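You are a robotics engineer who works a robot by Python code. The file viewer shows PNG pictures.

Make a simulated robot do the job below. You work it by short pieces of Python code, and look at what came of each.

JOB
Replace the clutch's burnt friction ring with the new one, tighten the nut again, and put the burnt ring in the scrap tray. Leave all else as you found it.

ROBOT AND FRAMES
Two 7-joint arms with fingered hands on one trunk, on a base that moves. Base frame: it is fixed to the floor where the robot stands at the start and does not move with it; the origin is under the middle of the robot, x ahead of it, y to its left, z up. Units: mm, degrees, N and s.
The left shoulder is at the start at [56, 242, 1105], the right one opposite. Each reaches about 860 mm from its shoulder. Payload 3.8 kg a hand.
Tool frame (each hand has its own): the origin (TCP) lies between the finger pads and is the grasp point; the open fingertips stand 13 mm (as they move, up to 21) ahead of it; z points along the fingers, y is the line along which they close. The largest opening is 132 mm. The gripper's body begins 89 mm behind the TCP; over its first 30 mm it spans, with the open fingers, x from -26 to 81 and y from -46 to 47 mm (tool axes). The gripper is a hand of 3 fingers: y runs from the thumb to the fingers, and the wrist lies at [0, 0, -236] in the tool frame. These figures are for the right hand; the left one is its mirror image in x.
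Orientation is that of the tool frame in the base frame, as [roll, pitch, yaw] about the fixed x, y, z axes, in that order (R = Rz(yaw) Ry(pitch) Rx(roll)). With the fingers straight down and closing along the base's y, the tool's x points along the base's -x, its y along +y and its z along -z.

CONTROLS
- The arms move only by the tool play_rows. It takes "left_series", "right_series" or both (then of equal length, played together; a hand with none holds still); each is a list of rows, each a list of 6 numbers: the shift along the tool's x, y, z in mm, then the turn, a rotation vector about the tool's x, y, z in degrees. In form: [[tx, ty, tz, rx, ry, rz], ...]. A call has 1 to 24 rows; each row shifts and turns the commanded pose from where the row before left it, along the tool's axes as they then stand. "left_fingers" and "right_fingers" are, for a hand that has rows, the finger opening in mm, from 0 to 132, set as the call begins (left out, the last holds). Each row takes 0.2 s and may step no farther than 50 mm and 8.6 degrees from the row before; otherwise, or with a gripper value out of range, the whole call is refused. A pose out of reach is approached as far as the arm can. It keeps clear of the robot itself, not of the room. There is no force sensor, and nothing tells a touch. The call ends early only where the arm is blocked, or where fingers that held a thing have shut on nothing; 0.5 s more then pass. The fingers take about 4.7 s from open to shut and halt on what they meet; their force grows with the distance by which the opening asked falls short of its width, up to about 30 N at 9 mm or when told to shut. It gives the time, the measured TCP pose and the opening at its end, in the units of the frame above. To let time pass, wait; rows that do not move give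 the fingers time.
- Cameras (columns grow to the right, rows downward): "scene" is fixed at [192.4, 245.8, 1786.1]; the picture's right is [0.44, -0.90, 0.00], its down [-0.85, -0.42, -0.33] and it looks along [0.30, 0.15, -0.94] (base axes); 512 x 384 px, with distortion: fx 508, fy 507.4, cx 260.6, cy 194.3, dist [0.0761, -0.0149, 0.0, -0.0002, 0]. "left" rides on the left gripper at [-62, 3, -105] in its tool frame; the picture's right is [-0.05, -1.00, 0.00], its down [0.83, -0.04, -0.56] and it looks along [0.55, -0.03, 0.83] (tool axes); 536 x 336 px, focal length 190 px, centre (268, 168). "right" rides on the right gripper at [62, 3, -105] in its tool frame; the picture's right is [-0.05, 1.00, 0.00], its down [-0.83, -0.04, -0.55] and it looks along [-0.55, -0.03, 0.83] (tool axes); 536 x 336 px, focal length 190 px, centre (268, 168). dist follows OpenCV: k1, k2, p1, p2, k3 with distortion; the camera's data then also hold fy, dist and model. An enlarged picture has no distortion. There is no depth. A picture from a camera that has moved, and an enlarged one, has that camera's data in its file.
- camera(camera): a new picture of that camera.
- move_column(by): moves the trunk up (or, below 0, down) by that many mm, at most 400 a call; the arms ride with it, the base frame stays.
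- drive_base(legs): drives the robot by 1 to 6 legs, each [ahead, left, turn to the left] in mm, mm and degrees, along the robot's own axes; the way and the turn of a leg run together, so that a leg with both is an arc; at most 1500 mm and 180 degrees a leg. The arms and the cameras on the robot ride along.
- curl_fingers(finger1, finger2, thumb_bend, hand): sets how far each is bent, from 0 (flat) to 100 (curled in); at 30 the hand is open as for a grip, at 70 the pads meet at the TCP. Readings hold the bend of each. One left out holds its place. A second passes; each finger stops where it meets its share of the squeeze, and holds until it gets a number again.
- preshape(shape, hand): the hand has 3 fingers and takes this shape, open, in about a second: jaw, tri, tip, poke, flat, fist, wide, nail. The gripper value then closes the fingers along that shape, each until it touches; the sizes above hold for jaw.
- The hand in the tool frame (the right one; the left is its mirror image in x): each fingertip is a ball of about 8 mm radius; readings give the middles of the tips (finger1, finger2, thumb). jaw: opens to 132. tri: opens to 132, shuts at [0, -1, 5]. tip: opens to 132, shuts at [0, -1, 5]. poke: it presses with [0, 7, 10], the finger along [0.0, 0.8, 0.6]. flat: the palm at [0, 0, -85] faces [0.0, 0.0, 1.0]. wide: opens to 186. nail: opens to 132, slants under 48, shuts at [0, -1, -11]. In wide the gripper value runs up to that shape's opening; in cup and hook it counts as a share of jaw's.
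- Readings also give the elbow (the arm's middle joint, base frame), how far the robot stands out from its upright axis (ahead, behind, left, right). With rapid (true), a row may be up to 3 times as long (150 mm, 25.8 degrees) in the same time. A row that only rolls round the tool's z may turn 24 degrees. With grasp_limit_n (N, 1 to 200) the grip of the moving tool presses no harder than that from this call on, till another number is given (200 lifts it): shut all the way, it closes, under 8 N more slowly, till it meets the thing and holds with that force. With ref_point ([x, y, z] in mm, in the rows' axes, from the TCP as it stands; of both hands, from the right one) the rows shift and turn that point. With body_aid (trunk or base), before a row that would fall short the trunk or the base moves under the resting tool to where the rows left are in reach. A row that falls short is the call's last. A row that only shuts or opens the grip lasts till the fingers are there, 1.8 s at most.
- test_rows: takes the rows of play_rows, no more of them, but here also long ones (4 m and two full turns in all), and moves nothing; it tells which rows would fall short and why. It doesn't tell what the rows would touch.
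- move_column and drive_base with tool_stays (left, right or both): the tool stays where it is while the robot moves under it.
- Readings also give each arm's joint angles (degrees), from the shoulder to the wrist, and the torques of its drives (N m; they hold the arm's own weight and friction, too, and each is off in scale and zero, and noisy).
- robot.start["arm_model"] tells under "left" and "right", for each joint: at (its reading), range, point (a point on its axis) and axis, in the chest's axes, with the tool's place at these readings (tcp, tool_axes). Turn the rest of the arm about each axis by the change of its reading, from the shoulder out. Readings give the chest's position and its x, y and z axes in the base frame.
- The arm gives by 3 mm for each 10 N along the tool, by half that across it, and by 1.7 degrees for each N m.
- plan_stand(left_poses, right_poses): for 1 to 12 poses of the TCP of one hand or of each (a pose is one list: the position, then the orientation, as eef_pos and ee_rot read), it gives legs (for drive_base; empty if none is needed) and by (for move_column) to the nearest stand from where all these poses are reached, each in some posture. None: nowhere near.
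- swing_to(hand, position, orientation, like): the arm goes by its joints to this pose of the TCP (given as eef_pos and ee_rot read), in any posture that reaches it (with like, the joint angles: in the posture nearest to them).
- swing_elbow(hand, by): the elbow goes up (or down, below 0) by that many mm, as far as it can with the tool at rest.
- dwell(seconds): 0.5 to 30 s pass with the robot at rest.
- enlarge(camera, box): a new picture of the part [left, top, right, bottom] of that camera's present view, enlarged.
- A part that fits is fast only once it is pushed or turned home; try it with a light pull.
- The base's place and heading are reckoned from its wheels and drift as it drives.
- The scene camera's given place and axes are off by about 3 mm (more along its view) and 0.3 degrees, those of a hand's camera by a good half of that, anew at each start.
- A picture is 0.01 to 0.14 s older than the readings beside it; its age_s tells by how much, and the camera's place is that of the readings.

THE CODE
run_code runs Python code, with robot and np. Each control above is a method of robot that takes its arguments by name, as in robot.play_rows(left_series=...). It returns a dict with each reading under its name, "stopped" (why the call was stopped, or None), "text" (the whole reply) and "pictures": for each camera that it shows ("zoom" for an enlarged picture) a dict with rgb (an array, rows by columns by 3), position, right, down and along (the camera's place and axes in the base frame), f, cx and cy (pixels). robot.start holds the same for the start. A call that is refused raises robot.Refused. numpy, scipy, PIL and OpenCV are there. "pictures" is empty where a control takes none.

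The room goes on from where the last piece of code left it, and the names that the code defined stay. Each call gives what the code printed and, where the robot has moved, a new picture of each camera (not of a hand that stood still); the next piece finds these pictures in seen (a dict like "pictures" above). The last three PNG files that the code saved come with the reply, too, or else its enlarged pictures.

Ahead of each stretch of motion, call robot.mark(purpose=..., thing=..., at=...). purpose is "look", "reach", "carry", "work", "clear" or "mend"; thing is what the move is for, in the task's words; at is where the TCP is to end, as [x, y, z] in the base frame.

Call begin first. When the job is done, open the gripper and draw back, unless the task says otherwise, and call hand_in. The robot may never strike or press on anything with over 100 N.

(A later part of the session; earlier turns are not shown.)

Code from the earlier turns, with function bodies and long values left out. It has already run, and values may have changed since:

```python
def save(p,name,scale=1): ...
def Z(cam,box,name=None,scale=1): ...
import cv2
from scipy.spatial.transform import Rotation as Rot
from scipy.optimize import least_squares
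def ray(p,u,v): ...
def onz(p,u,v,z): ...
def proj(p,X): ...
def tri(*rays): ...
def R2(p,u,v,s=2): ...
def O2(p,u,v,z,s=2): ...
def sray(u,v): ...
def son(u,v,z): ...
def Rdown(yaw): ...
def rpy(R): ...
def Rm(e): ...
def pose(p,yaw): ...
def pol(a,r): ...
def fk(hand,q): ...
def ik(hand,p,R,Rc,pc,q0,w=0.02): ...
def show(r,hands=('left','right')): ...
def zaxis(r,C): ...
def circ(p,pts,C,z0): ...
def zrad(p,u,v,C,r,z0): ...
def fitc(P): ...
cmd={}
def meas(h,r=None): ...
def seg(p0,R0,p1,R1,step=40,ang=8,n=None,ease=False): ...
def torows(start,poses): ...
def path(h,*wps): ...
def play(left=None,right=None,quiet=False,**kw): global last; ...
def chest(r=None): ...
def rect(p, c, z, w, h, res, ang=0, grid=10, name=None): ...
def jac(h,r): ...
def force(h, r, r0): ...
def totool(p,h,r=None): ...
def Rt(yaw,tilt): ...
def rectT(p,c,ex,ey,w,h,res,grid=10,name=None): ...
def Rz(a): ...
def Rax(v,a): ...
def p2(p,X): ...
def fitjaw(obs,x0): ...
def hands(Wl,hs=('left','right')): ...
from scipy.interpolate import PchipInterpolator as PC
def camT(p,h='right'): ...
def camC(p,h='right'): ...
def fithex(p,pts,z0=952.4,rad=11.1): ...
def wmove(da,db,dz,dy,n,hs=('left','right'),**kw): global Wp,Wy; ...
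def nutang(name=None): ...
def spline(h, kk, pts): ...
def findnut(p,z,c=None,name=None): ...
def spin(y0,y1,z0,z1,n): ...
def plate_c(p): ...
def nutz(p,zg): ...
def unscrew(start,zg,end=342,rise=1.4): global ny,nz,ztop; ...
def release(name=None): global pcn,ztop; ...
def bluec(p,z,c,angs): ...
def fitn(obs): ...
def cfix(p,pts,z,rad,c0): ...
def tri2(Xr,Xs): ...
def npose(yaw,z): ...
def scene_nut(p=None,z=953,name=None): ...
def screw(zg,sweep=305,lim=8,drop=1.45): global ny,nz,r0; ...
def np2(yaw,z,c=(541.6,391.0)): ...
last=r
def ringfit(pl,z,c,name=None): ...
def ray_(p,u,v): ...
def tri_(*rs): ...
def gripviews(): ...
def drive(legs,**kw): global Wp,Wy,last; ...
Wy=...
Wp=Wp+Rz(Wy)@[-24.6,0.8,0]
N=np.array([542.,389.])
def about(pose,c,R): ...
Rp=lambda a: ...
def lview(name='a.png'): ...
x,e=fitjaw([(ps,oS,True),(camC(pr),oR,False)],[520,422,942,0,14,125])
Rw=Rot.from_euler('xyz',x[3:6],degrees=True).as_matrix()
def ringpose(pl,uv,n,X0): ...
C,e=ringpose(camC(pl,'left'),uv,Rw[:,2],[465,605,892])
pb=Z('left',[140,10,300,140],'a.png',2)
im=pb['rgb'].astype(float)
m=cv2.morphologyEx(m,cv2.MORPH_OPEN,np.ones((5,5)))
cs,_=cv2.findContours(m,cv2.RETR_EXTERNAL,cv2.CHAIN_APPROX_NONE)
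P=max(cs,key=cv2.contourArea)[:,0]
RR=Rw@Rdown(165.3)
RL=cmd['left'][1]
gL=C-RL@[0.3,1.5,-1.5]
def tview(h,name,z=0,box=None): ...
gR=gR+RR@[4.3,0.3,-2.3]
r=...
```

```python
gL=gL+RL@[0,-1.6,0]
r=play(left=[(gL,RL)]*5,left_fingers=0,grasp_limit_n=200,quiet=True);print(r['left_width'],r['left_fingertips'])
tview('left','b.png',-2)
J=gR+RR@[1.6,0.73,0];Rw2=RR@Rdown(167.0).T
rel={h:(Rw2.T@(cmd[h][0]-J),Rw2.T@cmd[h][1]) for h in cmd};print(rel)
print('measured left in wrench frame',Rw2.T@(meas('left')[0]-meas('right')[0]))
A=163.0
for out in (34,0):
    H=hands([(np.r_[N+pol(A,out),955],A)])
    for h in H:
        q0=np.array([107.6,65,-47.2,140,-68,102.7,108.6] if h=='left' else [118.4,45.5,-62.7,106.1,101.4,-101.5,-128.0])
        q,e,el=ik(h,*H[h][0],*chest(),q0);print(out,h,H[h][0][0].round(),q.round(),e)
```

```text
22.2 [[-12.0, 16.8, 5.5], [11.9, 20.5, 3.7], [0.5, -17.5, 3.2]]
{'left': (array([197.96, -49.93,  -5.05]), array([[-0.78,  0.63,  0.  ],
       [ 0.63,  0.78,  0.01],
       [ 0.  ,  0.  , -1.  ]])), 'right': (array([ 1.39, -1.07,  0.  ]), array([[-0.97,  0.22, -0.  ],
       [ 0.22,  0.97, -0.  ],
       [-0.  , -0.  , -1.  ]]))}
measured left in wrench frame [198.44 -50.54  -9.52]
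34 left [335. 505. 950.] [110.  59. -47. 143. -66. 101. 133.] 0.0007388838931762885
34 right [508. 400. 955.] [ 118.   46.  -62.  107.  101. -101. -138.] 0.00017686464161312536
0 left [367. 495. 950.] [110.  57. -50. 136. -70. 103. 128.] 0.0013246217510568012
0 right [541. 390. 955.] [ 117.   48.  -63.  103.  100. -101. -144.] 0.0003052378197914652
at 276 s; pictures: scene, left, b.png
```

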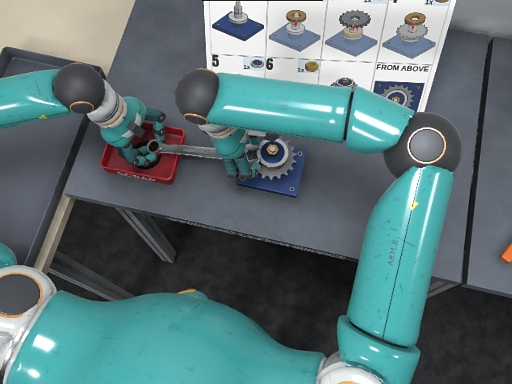

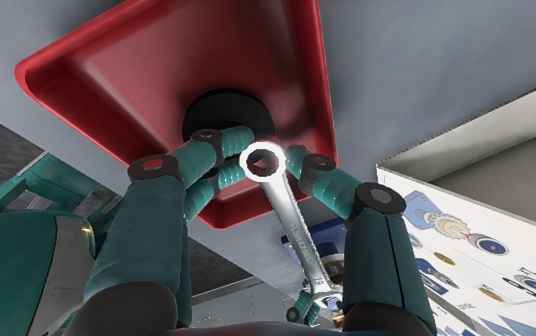

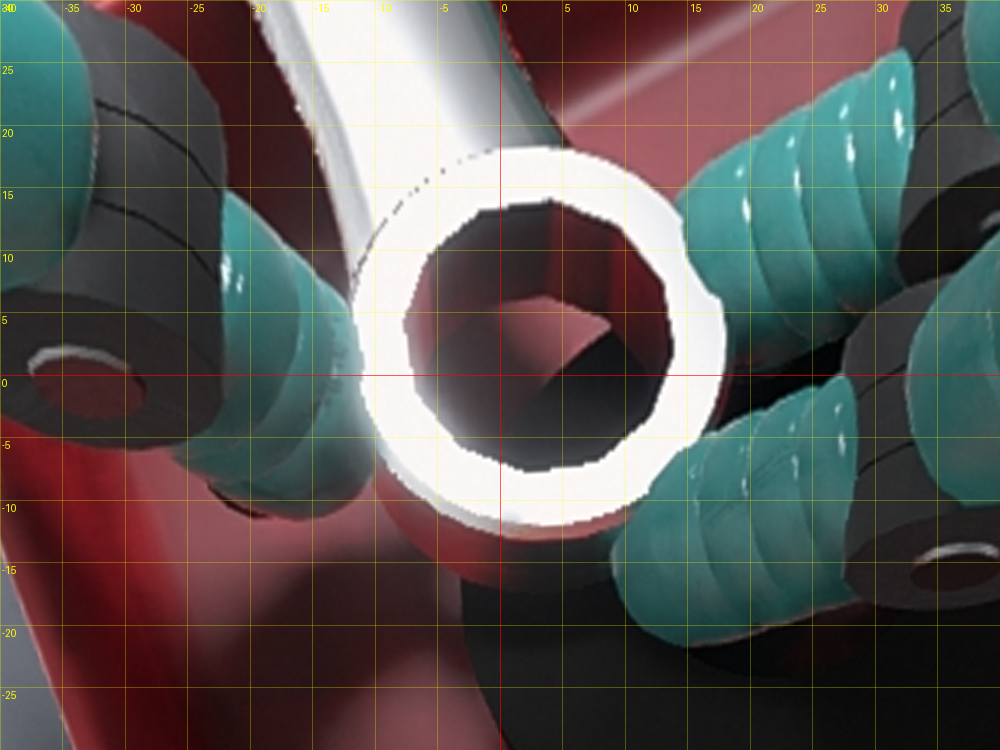

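```python
Rw3=Rw2@Rot.from_rotvec(np.r_[pol(75,1),0]*np.radians(1.2)).as_matrix()
rel={h:(Rw3.T@(cmd[h][0]-J),Rw3.T@cmd[h][1]) for h in cmd}
e0=Rot.from_matrix(Rw3).as_euler('xyz',degrees=True);pre=np.r_[N+pol(A,28),955.0]
v=PC([0,4,11],np.array([np.r_[J,e0],np.r_[N+pol(127,39),956,0,0,126],np.r_[pre,0,0,A]]))(np.arange(1,12))
Ws=[(q[:3],Rot.from_euler('xyz',q[3:],degrees=True).as_matrix()) for q in v]
H={h:[(p+R@rel[h][0],R@rel[h][1]) for p,R in Ws] for h in cmd}
t=robot.test_rows(**{h+'_series':torows(cmd[h],H[h]) for h in H});print(t['text'],np.linalg.norm(np.array(torows(cmd['left'],H['left']))[:,3:],axis=1).max())
def eview(z=951.5):
    pr=Z('right',[205,85,335,185]);d=findnut(camC(pr),z);print(d,'nut in jaw frame',(Rz(-Wy)@(np.r_[d['c'],0]-Wp))[:2],'skew',(d['ang']-Wy+30)%60-30)
    rect(camC(pr),Wp[:2]-pol(Wy,10),z,56,40,0.045,Wy,grid=2,name='a.png')
if t['text'].startswith('every'):
    robot.mark(purpose='carry',thing='wrench',at=[float(x) for x in H['right'][-1][0]])
    r=play(**H);Wp,Wy=pre.copy(),A;re0=r;eview();tview('left','b.png',-2)
```

```text
every row is in reach
left fingertips at the last pose, as now bent (base frame): [[320.0, 502.0, 947.0], [331.0, 480.0, 948.0], [355.0, 511.0, 948.0]]
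right fingertips at the last pose, as now bent (base frame): [[512.0, 370.0, 950.0], [489.0, 379.0, 951.0], [526.0, 419.0, 951.0]] 7.147680887587264
t 279.0 stopped None
left [340.3, 502.9, 951.1] [179.3, 1.2, -55.6] w 22.1 jaw bend [65.0, 63.0, 64.0]
  tips [[-12.7, 16.2, 3.9], [11.9, 20.5, 3.7], [-0.2, -16.1, 2.9]]
  q [117.7, 62.1, -56.9, 141.1, -65.1, 95.7, 129.8] tau [11.99, 2.92, 5.83, -2.85, -0.48, -0.58, -0.19] elb [345.3, 798.2, 1148.7]
right [514.1, 396.1, 955.1] [179.8, 1.0, -29.6] w 35.7 jaw bend [60.0, 58.0, 60.0]
  tips [[11.5, 23.6, 5.6], [-12.5, 28.1, 4.5], [-0.3, -25.4, 4.4]]
  q [125.3, 50.0, -72.5, 106.8, 106.7, -93.1, -141.8] tau [14.84, 1.43, 7.08, -0.94, 0.45, 0.73, 0.19] elb [534.9, 98.5, 1163.7]
base [85.3, 329.4, 13.0] chest [122.4, 338.7, 1071.3]
left cmd [340.46 502.85 954.23] err [-0.16  0.05 -3.13] [0.25 0.15 0.22]
right cmd [514.2  398.62 955.03] err [-0.1  -2.52  0.07] [-0.31 -0.05  0.4 ]
{'c': array([540.66, 391.32]), 'ang': np.float64(51.7), 'af': np.float64(19.05), 'inl': np.float64(1.0)} nut in jaw frame [-26.04  -1.82] skew 8.700000000000003
at 279 s; pictures: scene, right, left, a.png, b.png
```

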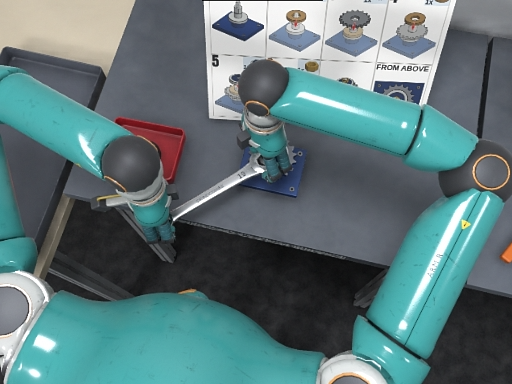

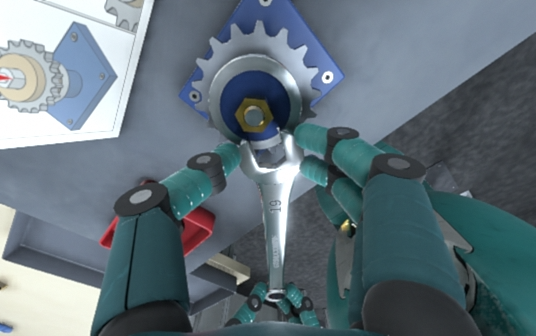

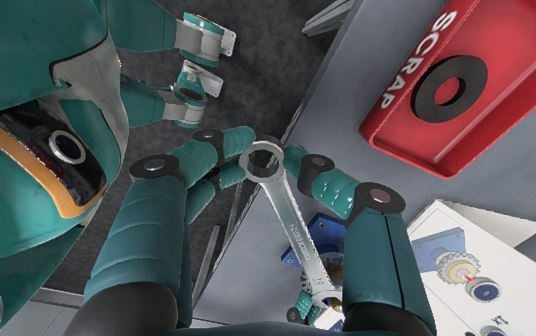

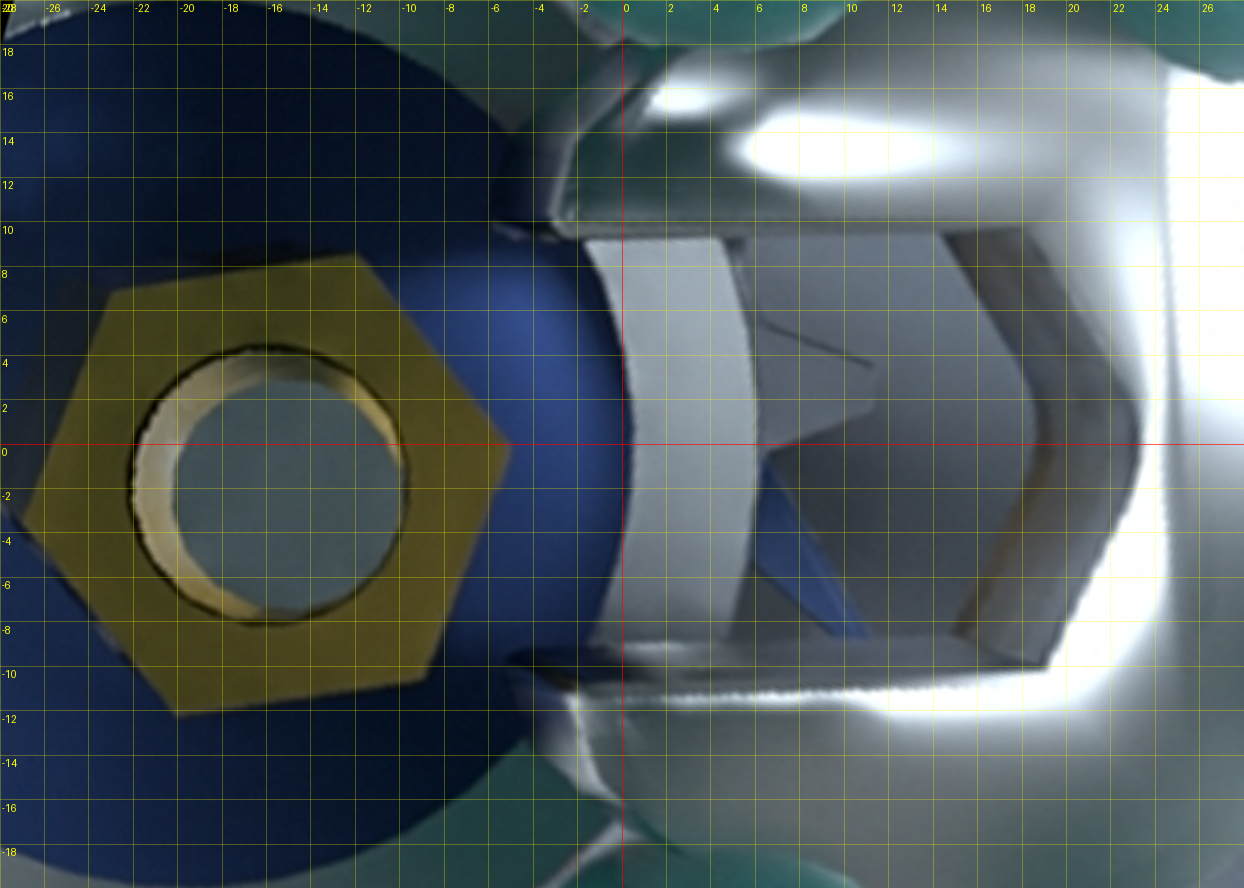

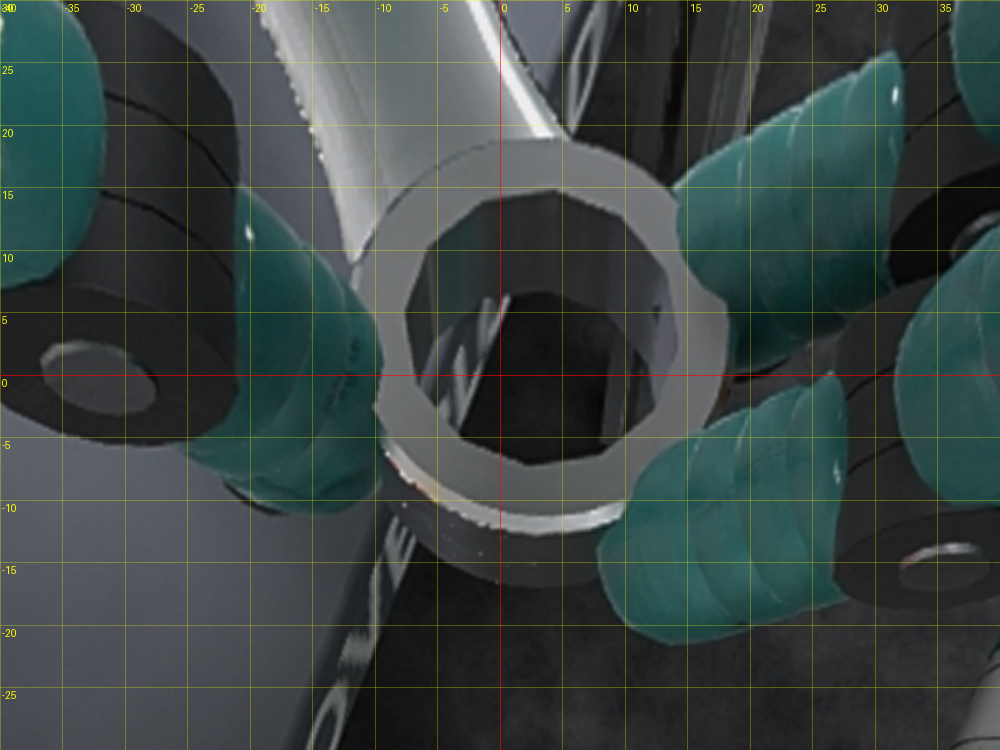

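```python
H=hands([(Wp+Rz(Wy)@[-a,-0.8,0],Wy) for a in (3,6)]);Wp=Wp+Rz(Wy)@[-6,-0.8,0]
r=play(**H,quiet=True);print(force('right',r,re0),force('left',r,re0),r['left_width'],r['right_width']);eview()
```

```text
[ 0.45  0.51 -1.51] [ 0.03 -0.03  0.64] 22.1 35.7
{'c': array([540.4 , 390.82]), 'ang': np.float64(51.3), 'af': np.float64(19.14), 'inl': np.float64(1.0)} nut in jaw frame [-19.94  -0.47] skew 8.299999999999997
at 280 s; pictures: scene, right, left, a.png
```

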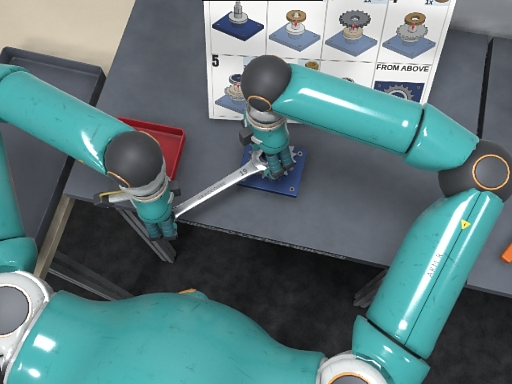

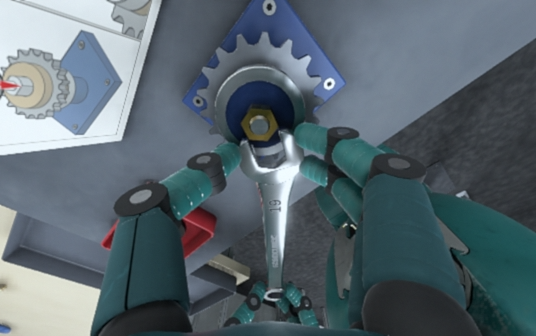

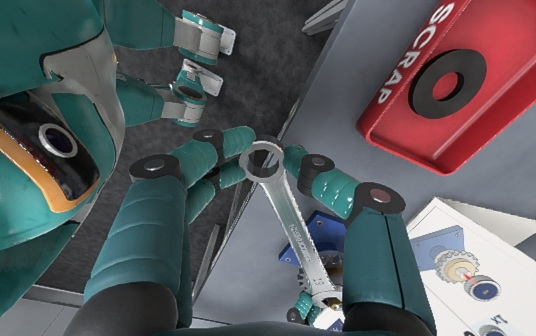

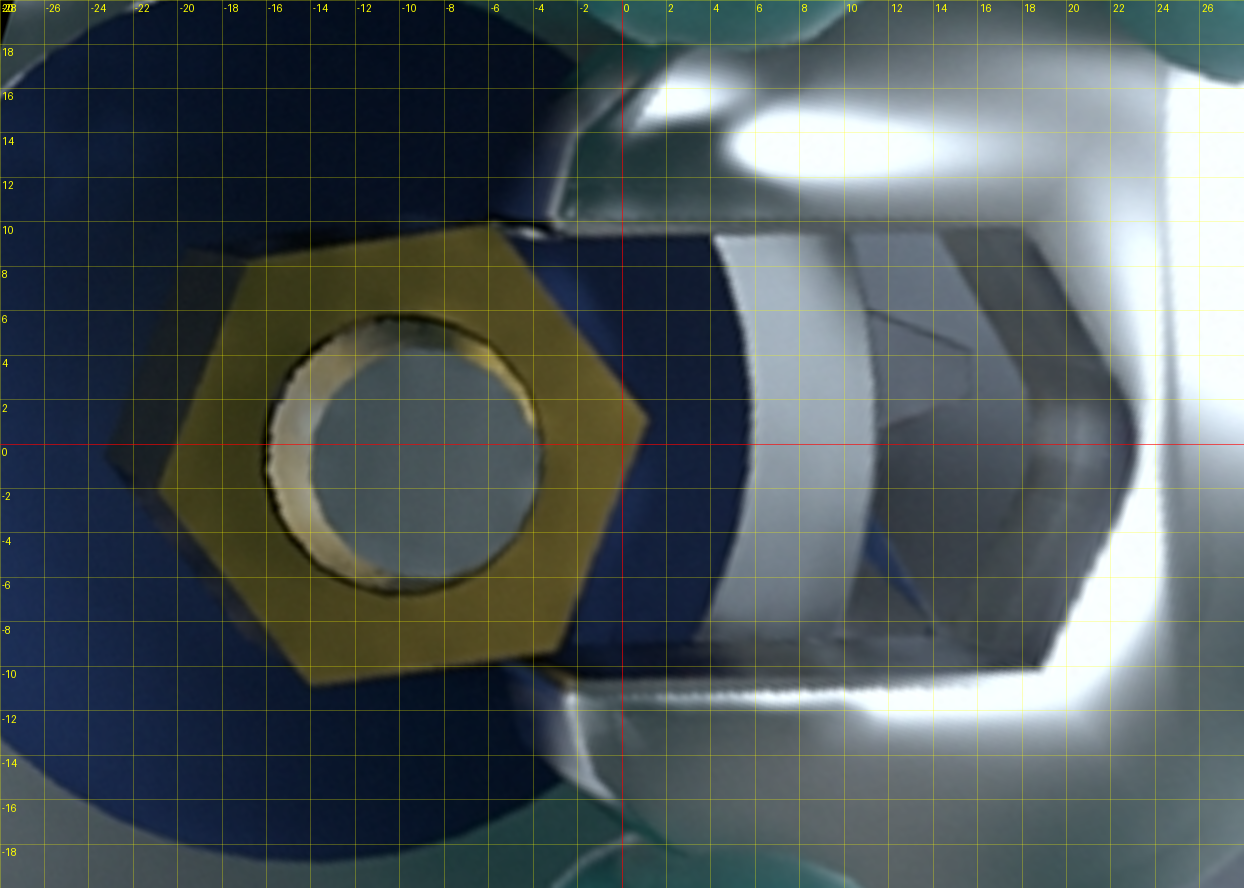

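```python
H=hands([(Wp+Rz(Wy)@[-a,1.5,0],Wy) for a in (0,0,1.5,3.5)]);Wp=Wp+Rz(Wy)@[-3.5,1.5,0]
r=play(**H,quiet=True);print(force('right',r,re0),force('left',r,re0),r['left_width'],r['right_width']);eview()
```

```text
[ 0.9  -1.18 -0.41] [ 0.86 -0.56  0.87] 22.1 35.7
{'c': array([541.39, 389.96]), 'ang': np.float64(51.7), 'af': np.float64(19.22), 'inl': np.float64(0.98)} nut in jaw frame [-17.63  -1.44] skew 8.700000000000003
at 281 s; pictures: scene, a.png
```

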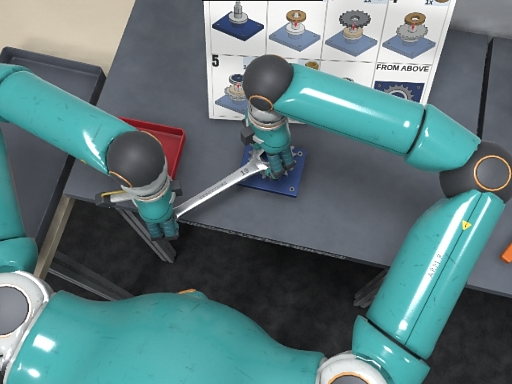

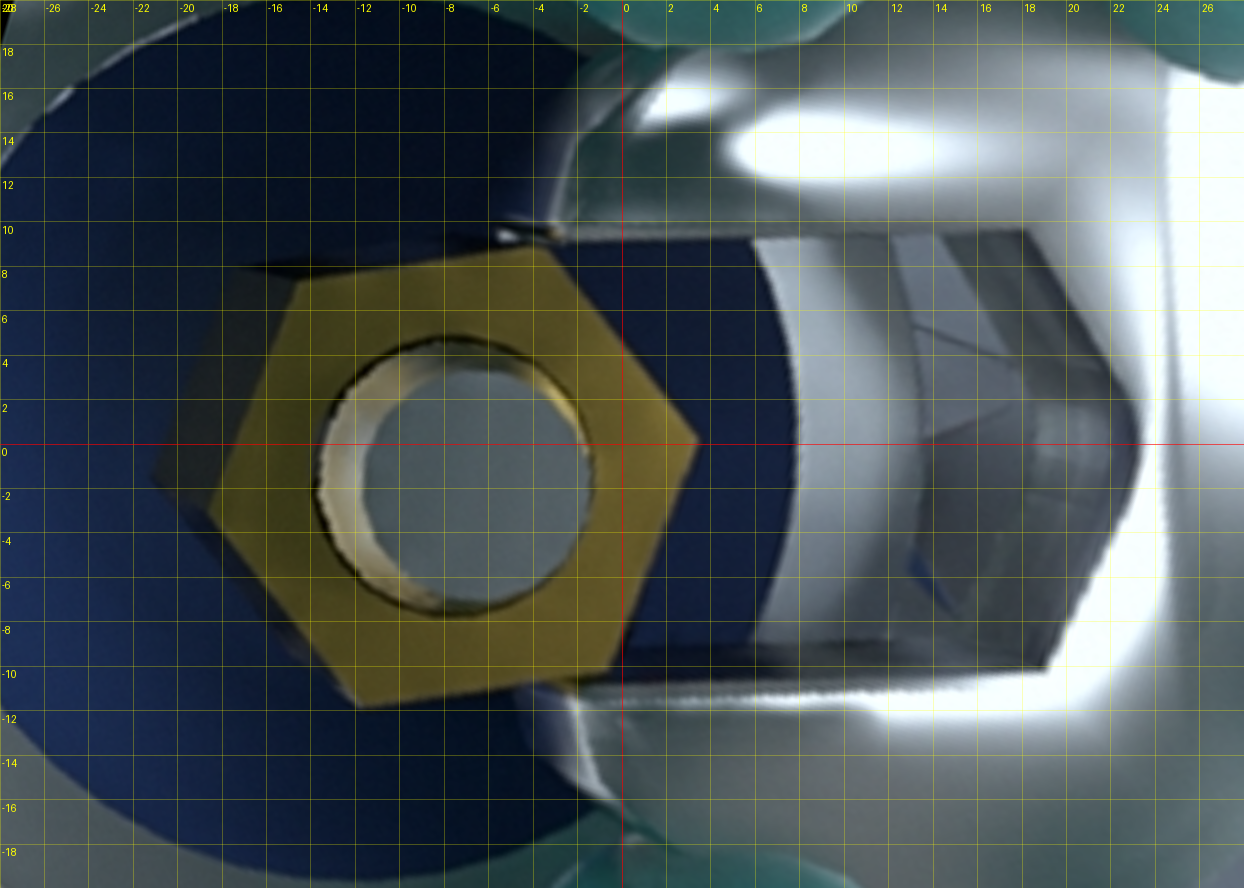

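```python
Nc=np.array([541.4,390.2])
def Wat(out,y,b): return (np.r_[Nc+pol(y,out)+pol(y+90,b),955.0],y)
print(Rz(-Wy)@(Wp-np.r_[Nc,955]))
Wl=[Wat(15.5,164.5,1.4),Wat(13.5,166.5,1.0),Wat(11,168,0.7)]
r=play(**hands(Wl),quiet=True);Wp,Wy=Wl[-1];fr,fl=force('right',r,re0),force('left',r,re0);print(fr,fl,r['left_width'],r['right_width']);eview()
d=findnut(camC(Z('right',[205,85,335,185])),951.5);a=(Rz(-Wy)@(np.r_[d['c'],0]-Wp))[0]
if a>-12.5 and np.linalg.norm((fr+fl)[:2])<6:
    Wl=[Wat(7,168.5,0.5),Wat(3,168.5,0.4),Wat(-0.5,168.5,0.3)]
    r=play(**hands(Wl));Wp,Wy=Wl[-1];print(force('right',r,re0),force('left',r,re0));eview()
tview('left','b.png',-2);tview('right','c.png',0.5)
```

```text
[17.58  1.67  0.  ]
[ 1.6  -1.79  0.04] [1.71 0.22 0.64] 22.1 35.7
{'c': array([541.46, 390.13]), 'ang': np.float64(51.1), 'af': np.float64(19.16), 'inl': np.float64(0.57)} nut in jaw frame [-11.07  -0.65] skew 3.0999999999999943
t 282.9 stopped None
left [355.8, 479.3, 951.3] [178.9, 1.3, -50.2] w 22.1 jaw bend [65.0, 63.0, 64.0]
  tips [[-11.4, 16.1, 5.3], [11.9, 20.5, 3.7], [-0.3, -16.8, 3.3]]
  q [119.3, 56.9, -59.5, 136.5, -67.0, 95.5, 135.7] tau [12.58, 3.53, 6.2, -2.89, -0.62, -0.57, -0.18] elb [363.4, 774.3, 1147.3]
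right [539.8, 388.3, 955.1] [-180.0, 0.9, -24.2] w 35.3 jaw bend [60.0, 58.0, 60.0]
  tips [[11.5, 23.6, 5.6], [-12.5, 28.1, 4.5], [-0.3, -25.4, 4.4]]
  q [123.8, 50.9, -71.9, 103.1, 105.4, -94.6, -151.7] tau [14.91, 2.31, 6.23, -0.86, 0.62, 0.53, 0.28] elb [534.0, 91.9, 1159.9]
base [85.4, 329.4, 13.0] chest [122.3, 338.5, 1071.3]
left cmd [357.74 478.23 954.23] err [-1.94  1.07 -2.93] [0.06 0.54 0.12]
right cmd [540.68 391.13 955.03] err [-0.88 -2.83  0.07] [-0.16 -0.26  0.3 ]
[-0.42 -1.13 -0.65] [0.58 0.07 1.5 ]
{'c': array([541.54, 390.21]), 'ang': np.float64(50.0), 'af': np.float64(19.23), 'inl': np.float64(1.0)} nut in jaw frame [ 0.36 -0.33] skew 1.5
at 283 s; pictures: scene, right, left, a.png, b.png, c.png
```

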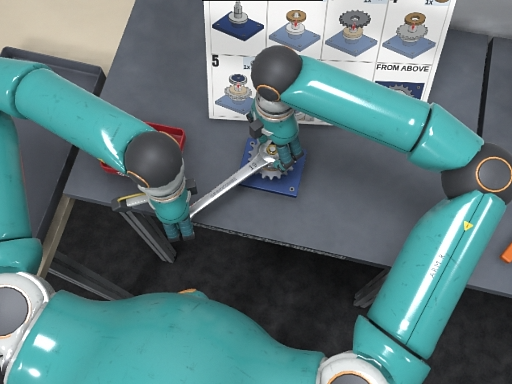

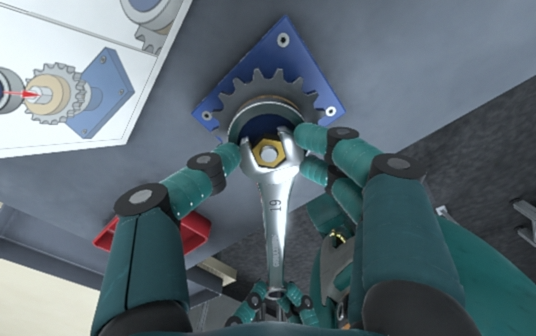

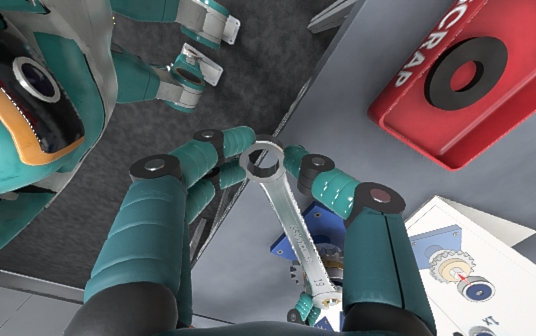

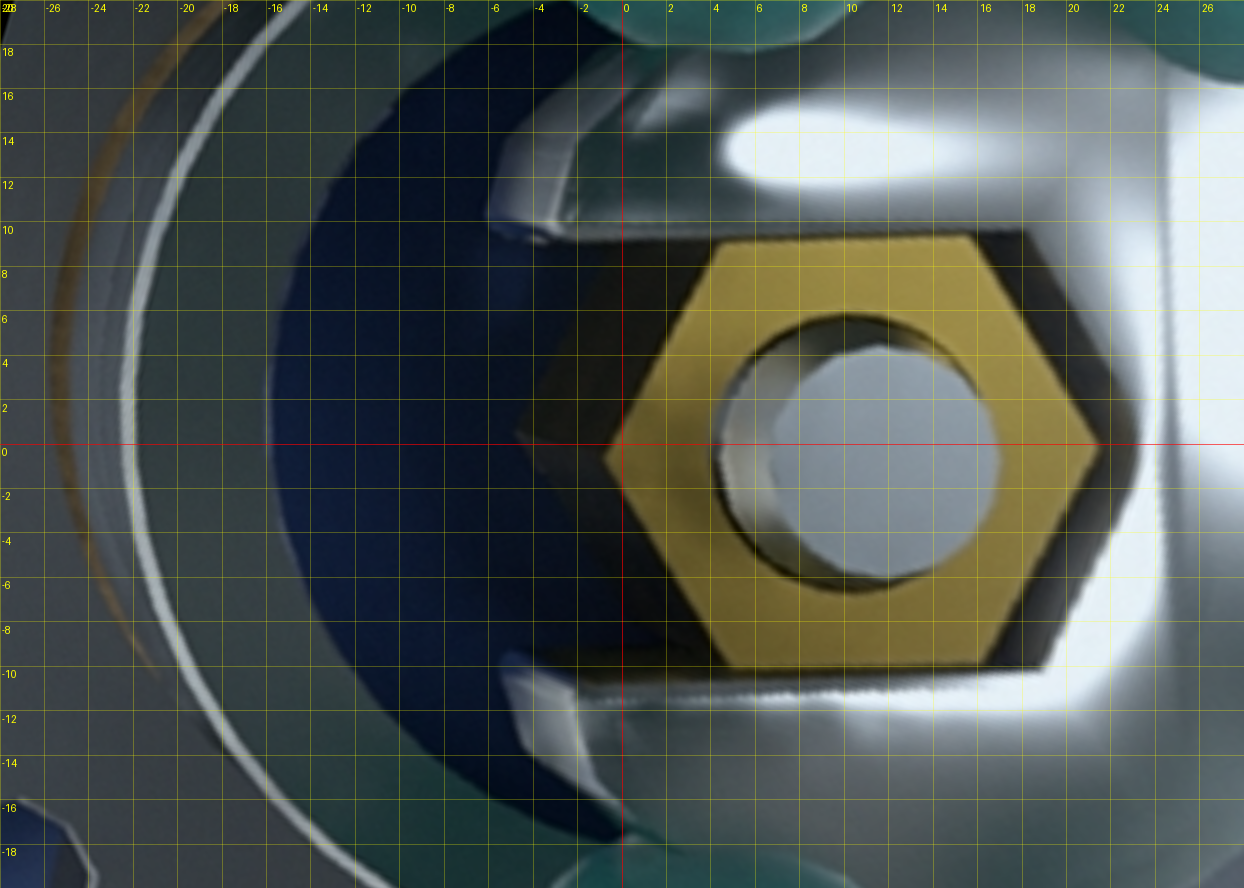

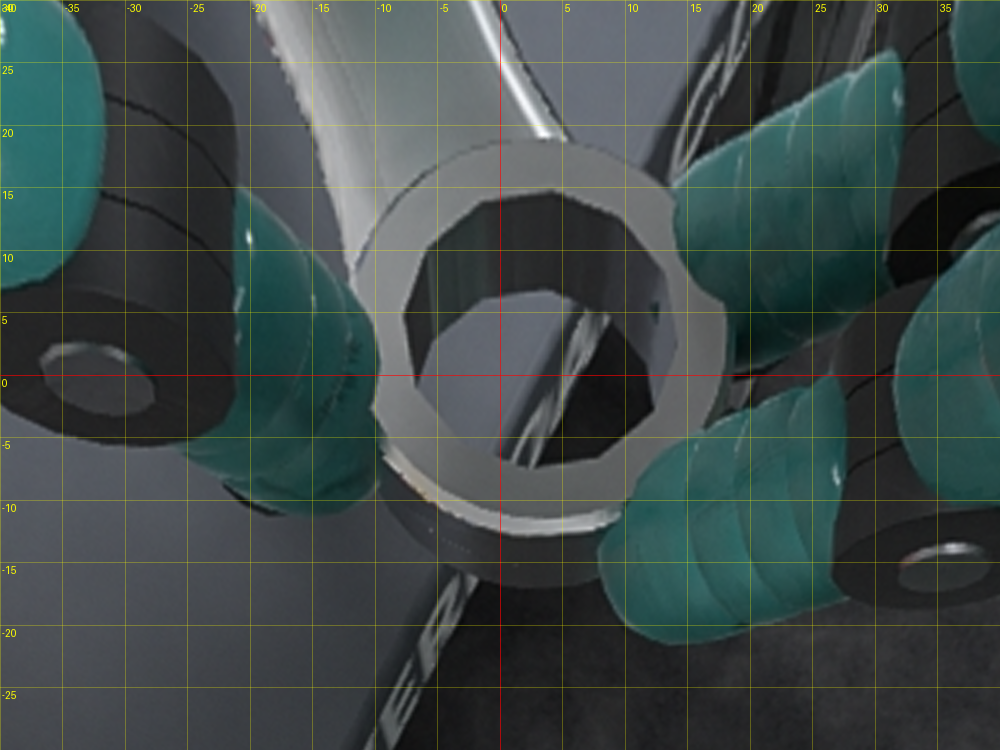

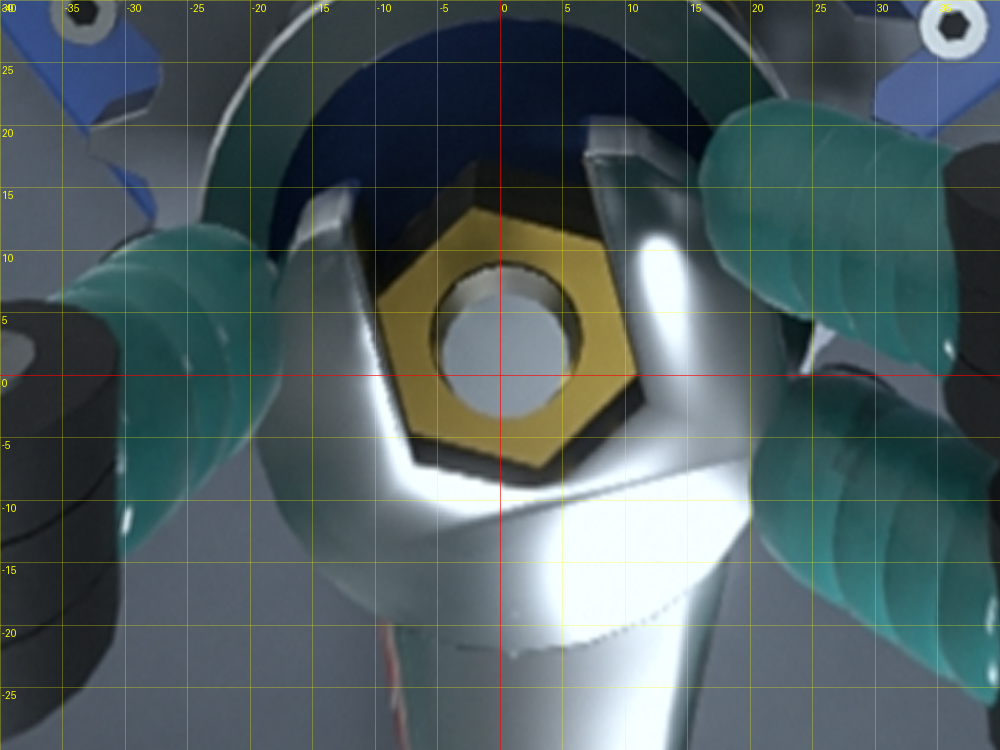

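```python
def wforce(h,r,zero):
    Jm=jac(h,r)[:2,4:6];return np.linalg.solve(Jm.T,np.array(r[h+'_joint torques'])[4:6]-zero)
def status(r):
    R2_=Rz(-(Wy-14))[:2,:2]
    fl=R2_@wforce('left',r,np.array([0.0,-0.02]));fr=R2_@wforce('right',r,np.array([0.03,0.14]))
    d=findnut(camC(Z('right',[205,95,335,195])),952)
    print('Wy',round(Wy,1),'nut',d['ang'],d['inl'],'left F(radial,tang)',fl.round(1),'right',fr.round(1),'q7 tau',r['left_joint torques'][6],r['right_joint torques'][6],'w',r['left_width'],r['right_width'],r['left_fingertips'])
status(last)
robot.mark(purpose='work',thing='nut',at=[float(x) for x in hands([(Wp,130)])['left'][0][0]])
Wl=[Wat(-0.7,y,0.3) for y in np.linspace(Wy,146,7)[1:]]
r=play(**hands(Wl),quiet=True);Wp,Wy=Wl[-1];status(r)
eview();tview('left','b.png',-2)
```

```text
Wy 168.5 nut 50.1 1.0 left F(radial,tang) [-3.3  1.3] right [ 3.  -0.2] q7 tau -0.18 0.28 w 22.1 35.3 [[-11.4, 16.1, 5.3], [11.9, 20.5, 3.7], [-0.3, -16.8, 3.3]]
Wy 146.0 nut 28.7 1.0 left F(radial,tang) [-7.   0.1] right [ 2.4 -0.6] q7 tau -0.1 0.35 w 22.1 35.3 [[-11.4, 16.1, 5.3], [11.9, 20.5, 3.7], [-0.3, -16.8, 3.3]]
{'c': array([541.51, 390.14]), 'ang': np.float64(28.6), 'af': np.float64(19.29), 'inl': np.float64(0.92)} nut in jaw frame [ 0.57 -0.31] skew 2.5999999999999943
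at 285 s; pictures: scene, right, left, a.png, b.png
```

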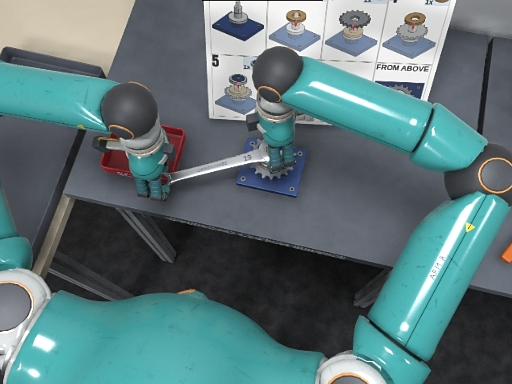

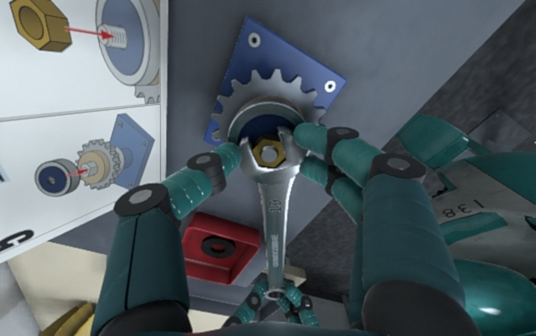

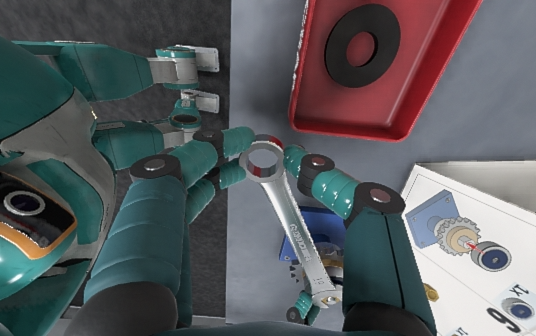

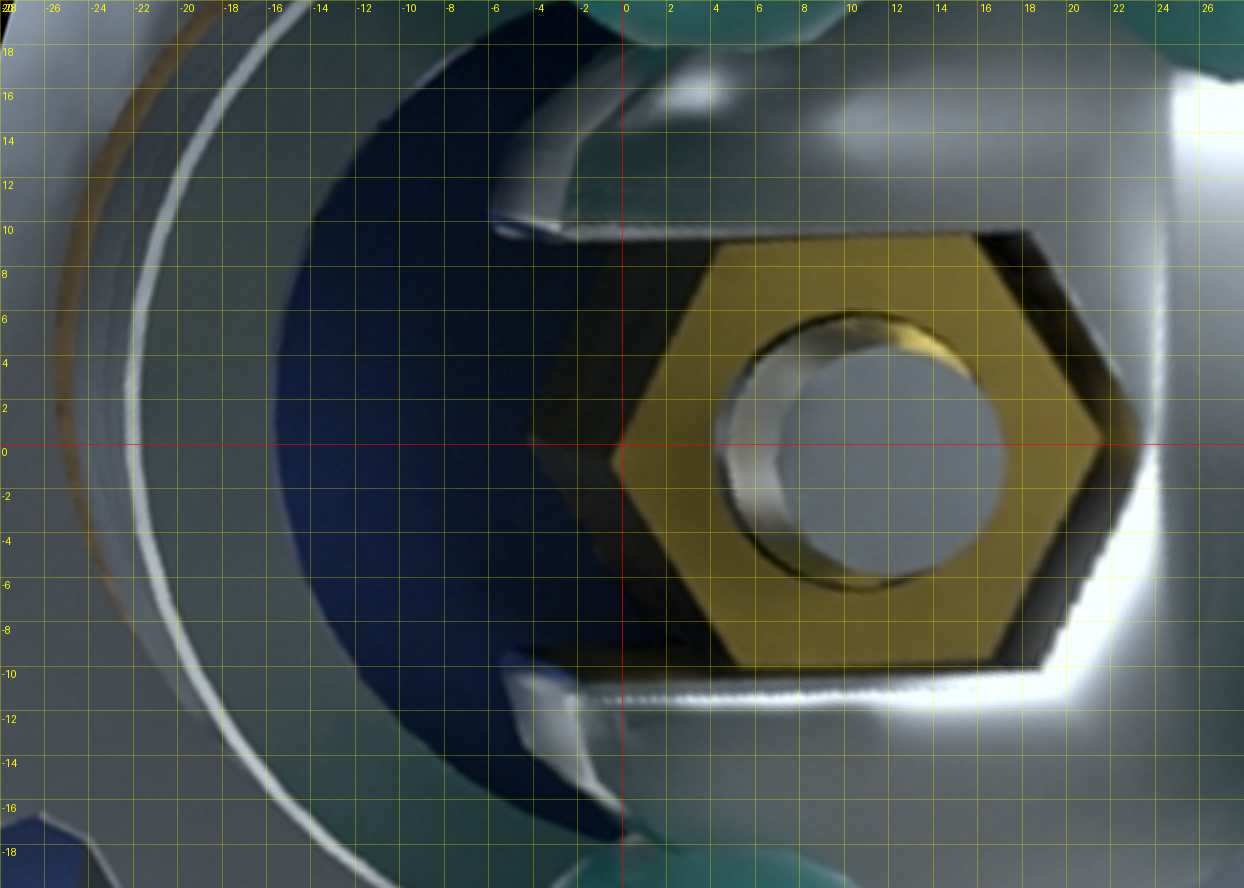

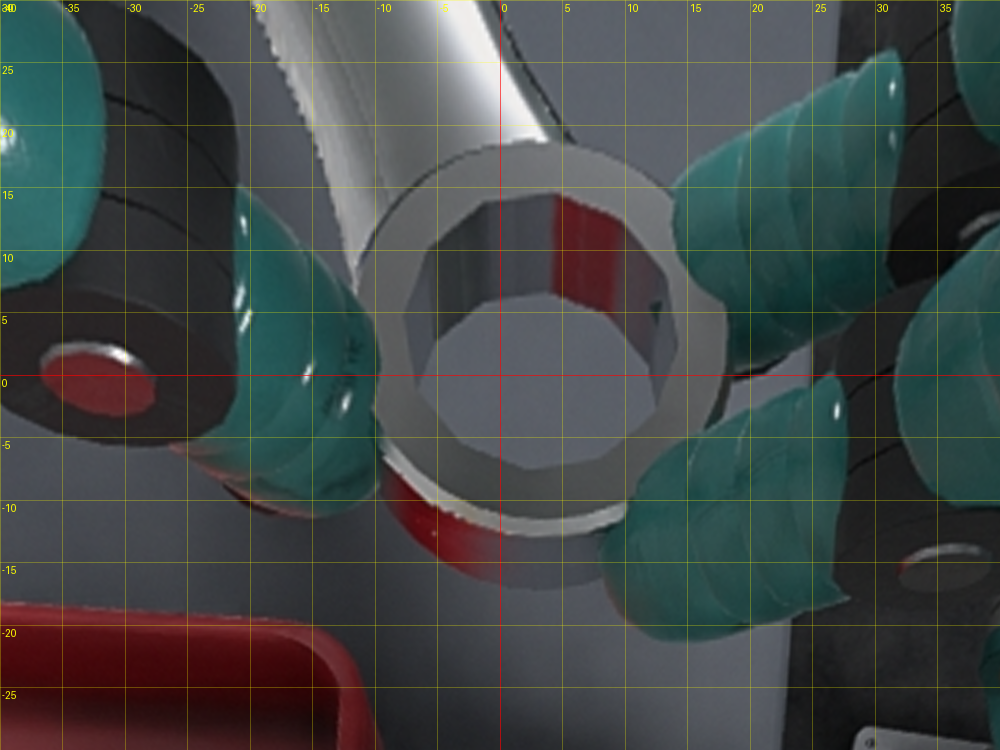

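```python
rel['left']=(rel['left'][0]+np.r_[pol(-14,0.7),0],rel['left'][1])
def tang(r): return (Rz(-(Wy-14))[:2,:2]@wforce('left',r,np.array([0.0,-0.02])))[1]
def turn(to,n=2):
    global Wp,Wy
    Wl=[Wat(-0.7,y,0.3) for y in np.linspace(Wy,to,n+1)[1:]]
    r=play(**hands(Wl),quiet=True);Wp,Wy=Wl[-1];status(r);return r
for to in (139,133,129):
    r=turn(to)
    if tang(r)<-6 or r['stopped']: break
eview();tview('left','b.png',-2)
```

```text
Wy 139.0 nut 21.7 0.98 left F(radial,tang) [-5.1 -0.4] right [ 3.8 -0.8] q7 tau -0.15 0.41 w 22.1 35.3 [[-11.4, 16.1, 5.3], [11.9, 20.5, 3.7], [-0.3, -16.8, 3.3]]
Wy 133.0 nut 16.1 0.97 left F(radial,tang) [-3.8  0.4] right [ 3.7 -0.5] q7 tau -0.2 0.29 w 22.1 35.3 [[-11.4, 16.1, 5.3], [11.9, 20.5, 3.7], [-0.3, -16.8, 3.3]]
Wy 129.0 nut 12.1 0.9 left F(radial,tang) [-4.  -0.2] right [ 3.8 -0.7] q7 tau -0.15 0.26 w 22.1 35.3 [[-11.4, 16.1, 5.3], [11.9, 20.5, 3.7], [-0.3, -16.8, 3.3]]
{'c': array([541.66, 389.93]), 'ang': np.float64(12.1), 'af': np.float64(19.25), 'inl': np.float64(0.9)} nut in jaw frame [ 0.33 -0.33] skew 3.0999999999999943
at 287 s; pictures: scene, right, left, a.png, b.png
```

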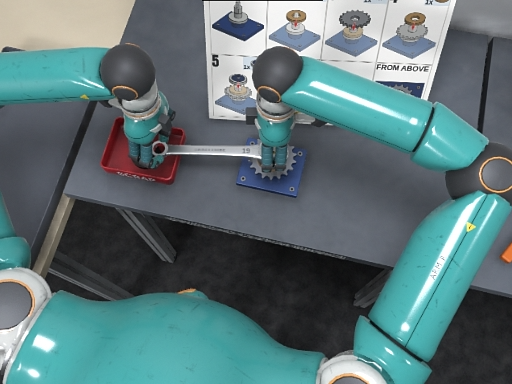

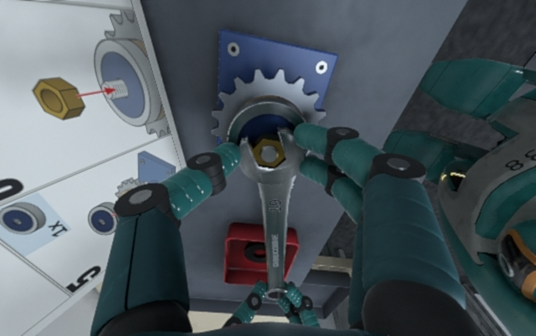

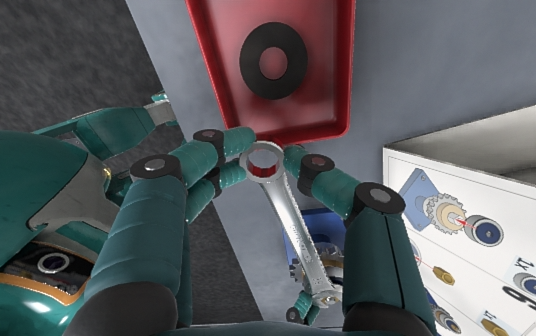

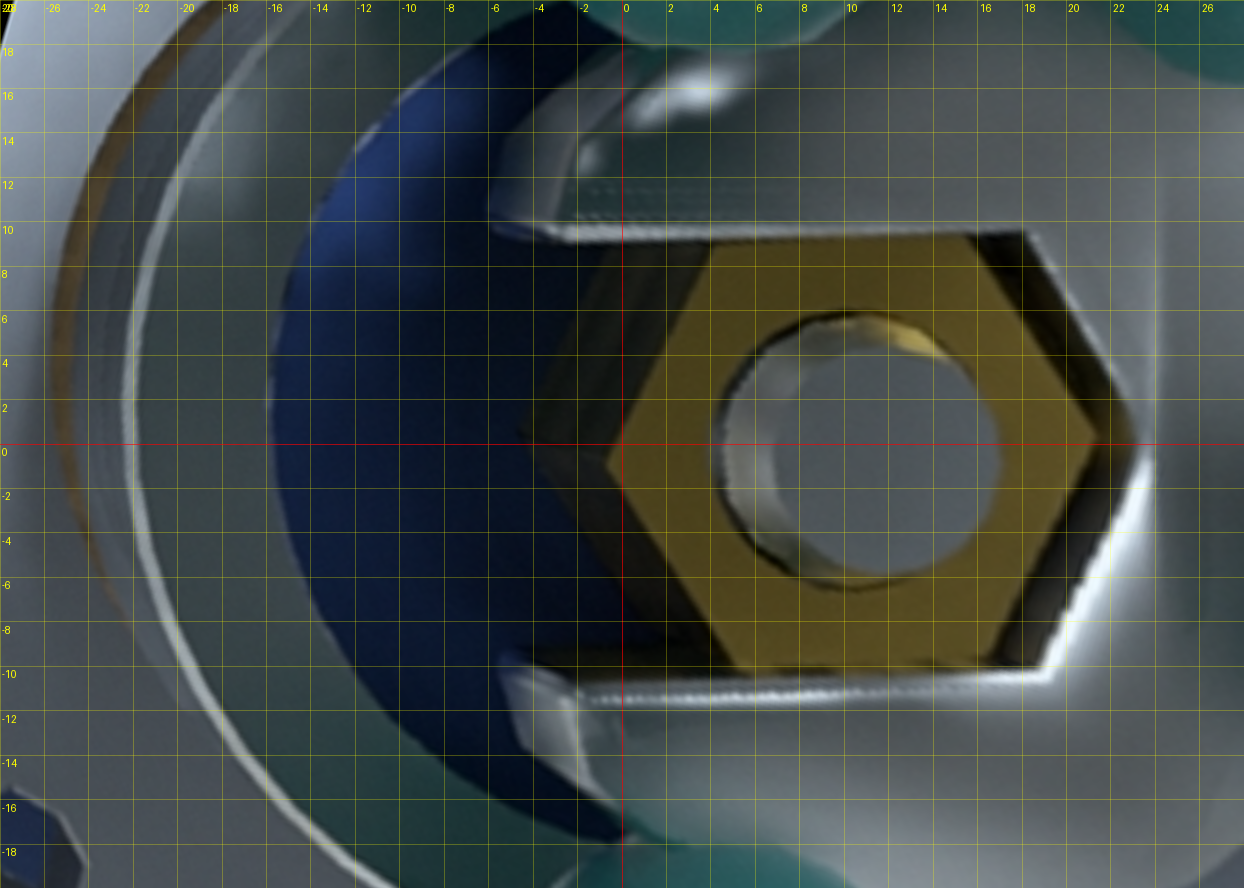

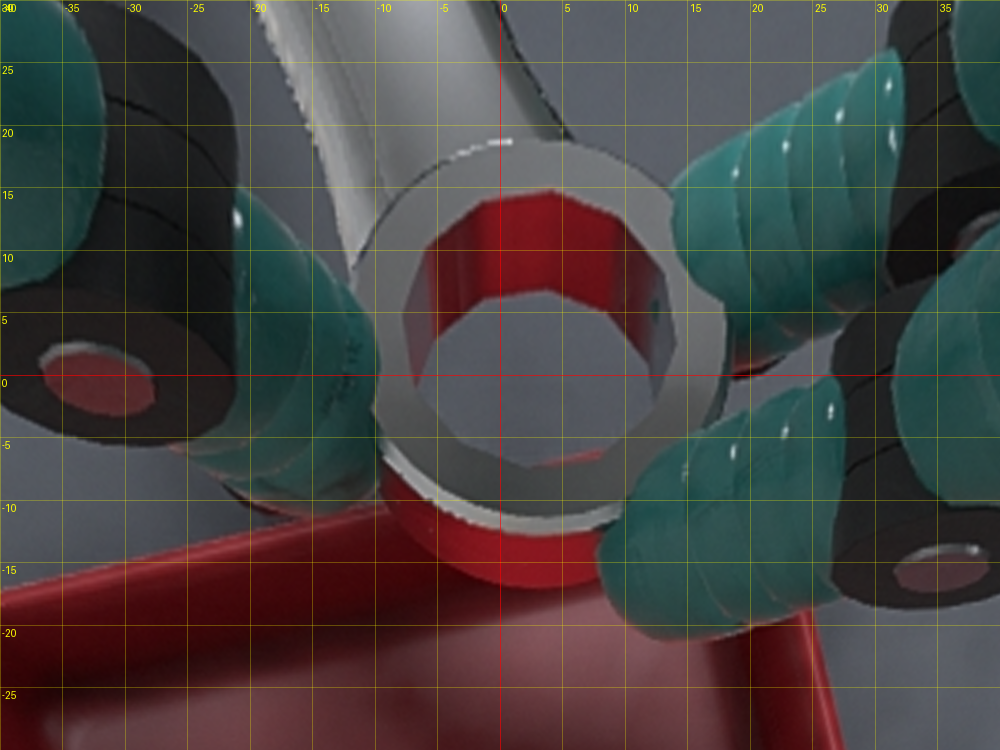

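```python
for to in (124,119,114,109):
    r=turn(to)
    if tang(r)<-5 or r['stopped']: break
eview();tview('left','b.png',-2)
```

```text
Wy 124.0 nut 7.2 0.88 left F(radial,tang) [-3.1  0. ] right [1.7 0.1] q7 tau -0.19 0.21 w 22.1 35.3 [[-11.4, 16.1, 5.3], [11.9, 20.5, 3.7], [-0.3, -16.8, 3.3]]
Wy 119.0 nut 1.9 0.82 left F(radial,tang) [-3.4 -0.9] right [ 1.9 -0.6] q7 tau -0.21 0.27 w 22.1 35.3 [[-11.4, 16.1, 5.3], [11.9, 20.5, 3.7], [-0.3, -16.8, 3.3]]
Wy 114.0 nut 56.9 0.8 left F(radial,tang) [-2.3 -1. ] right [ 4.4 -2. ] q7 tau -0.15 0.37 w 22.1 35.8 [[-11.4, 16.1, 5.3], [11.9, 20.5, 3.7], [-0.3, -16.8, 3.3]]
Wy 109.0 nut 51.9 0.89 left F(radial,tang) [-2.5 -0.5] right [ 4.6 -0.9] q7 tau -0.14 0.28 w 22.1 35.8 [[-11.4, 16.1, 5.3], [11.9, 20.5, 3.7], [-0.3, -16.8, 3.3]]
{'c': array([541.56, 389.98]), 'ang': np.float64(51.9), 'af': np.float64(19.34), 'inl': np.float64(0.9)} nut in jaw frame [ 0.44 -0.38] skew 2.8999999999999986
at 290 s; pictures: scene, right, left, a.png, b.png
```

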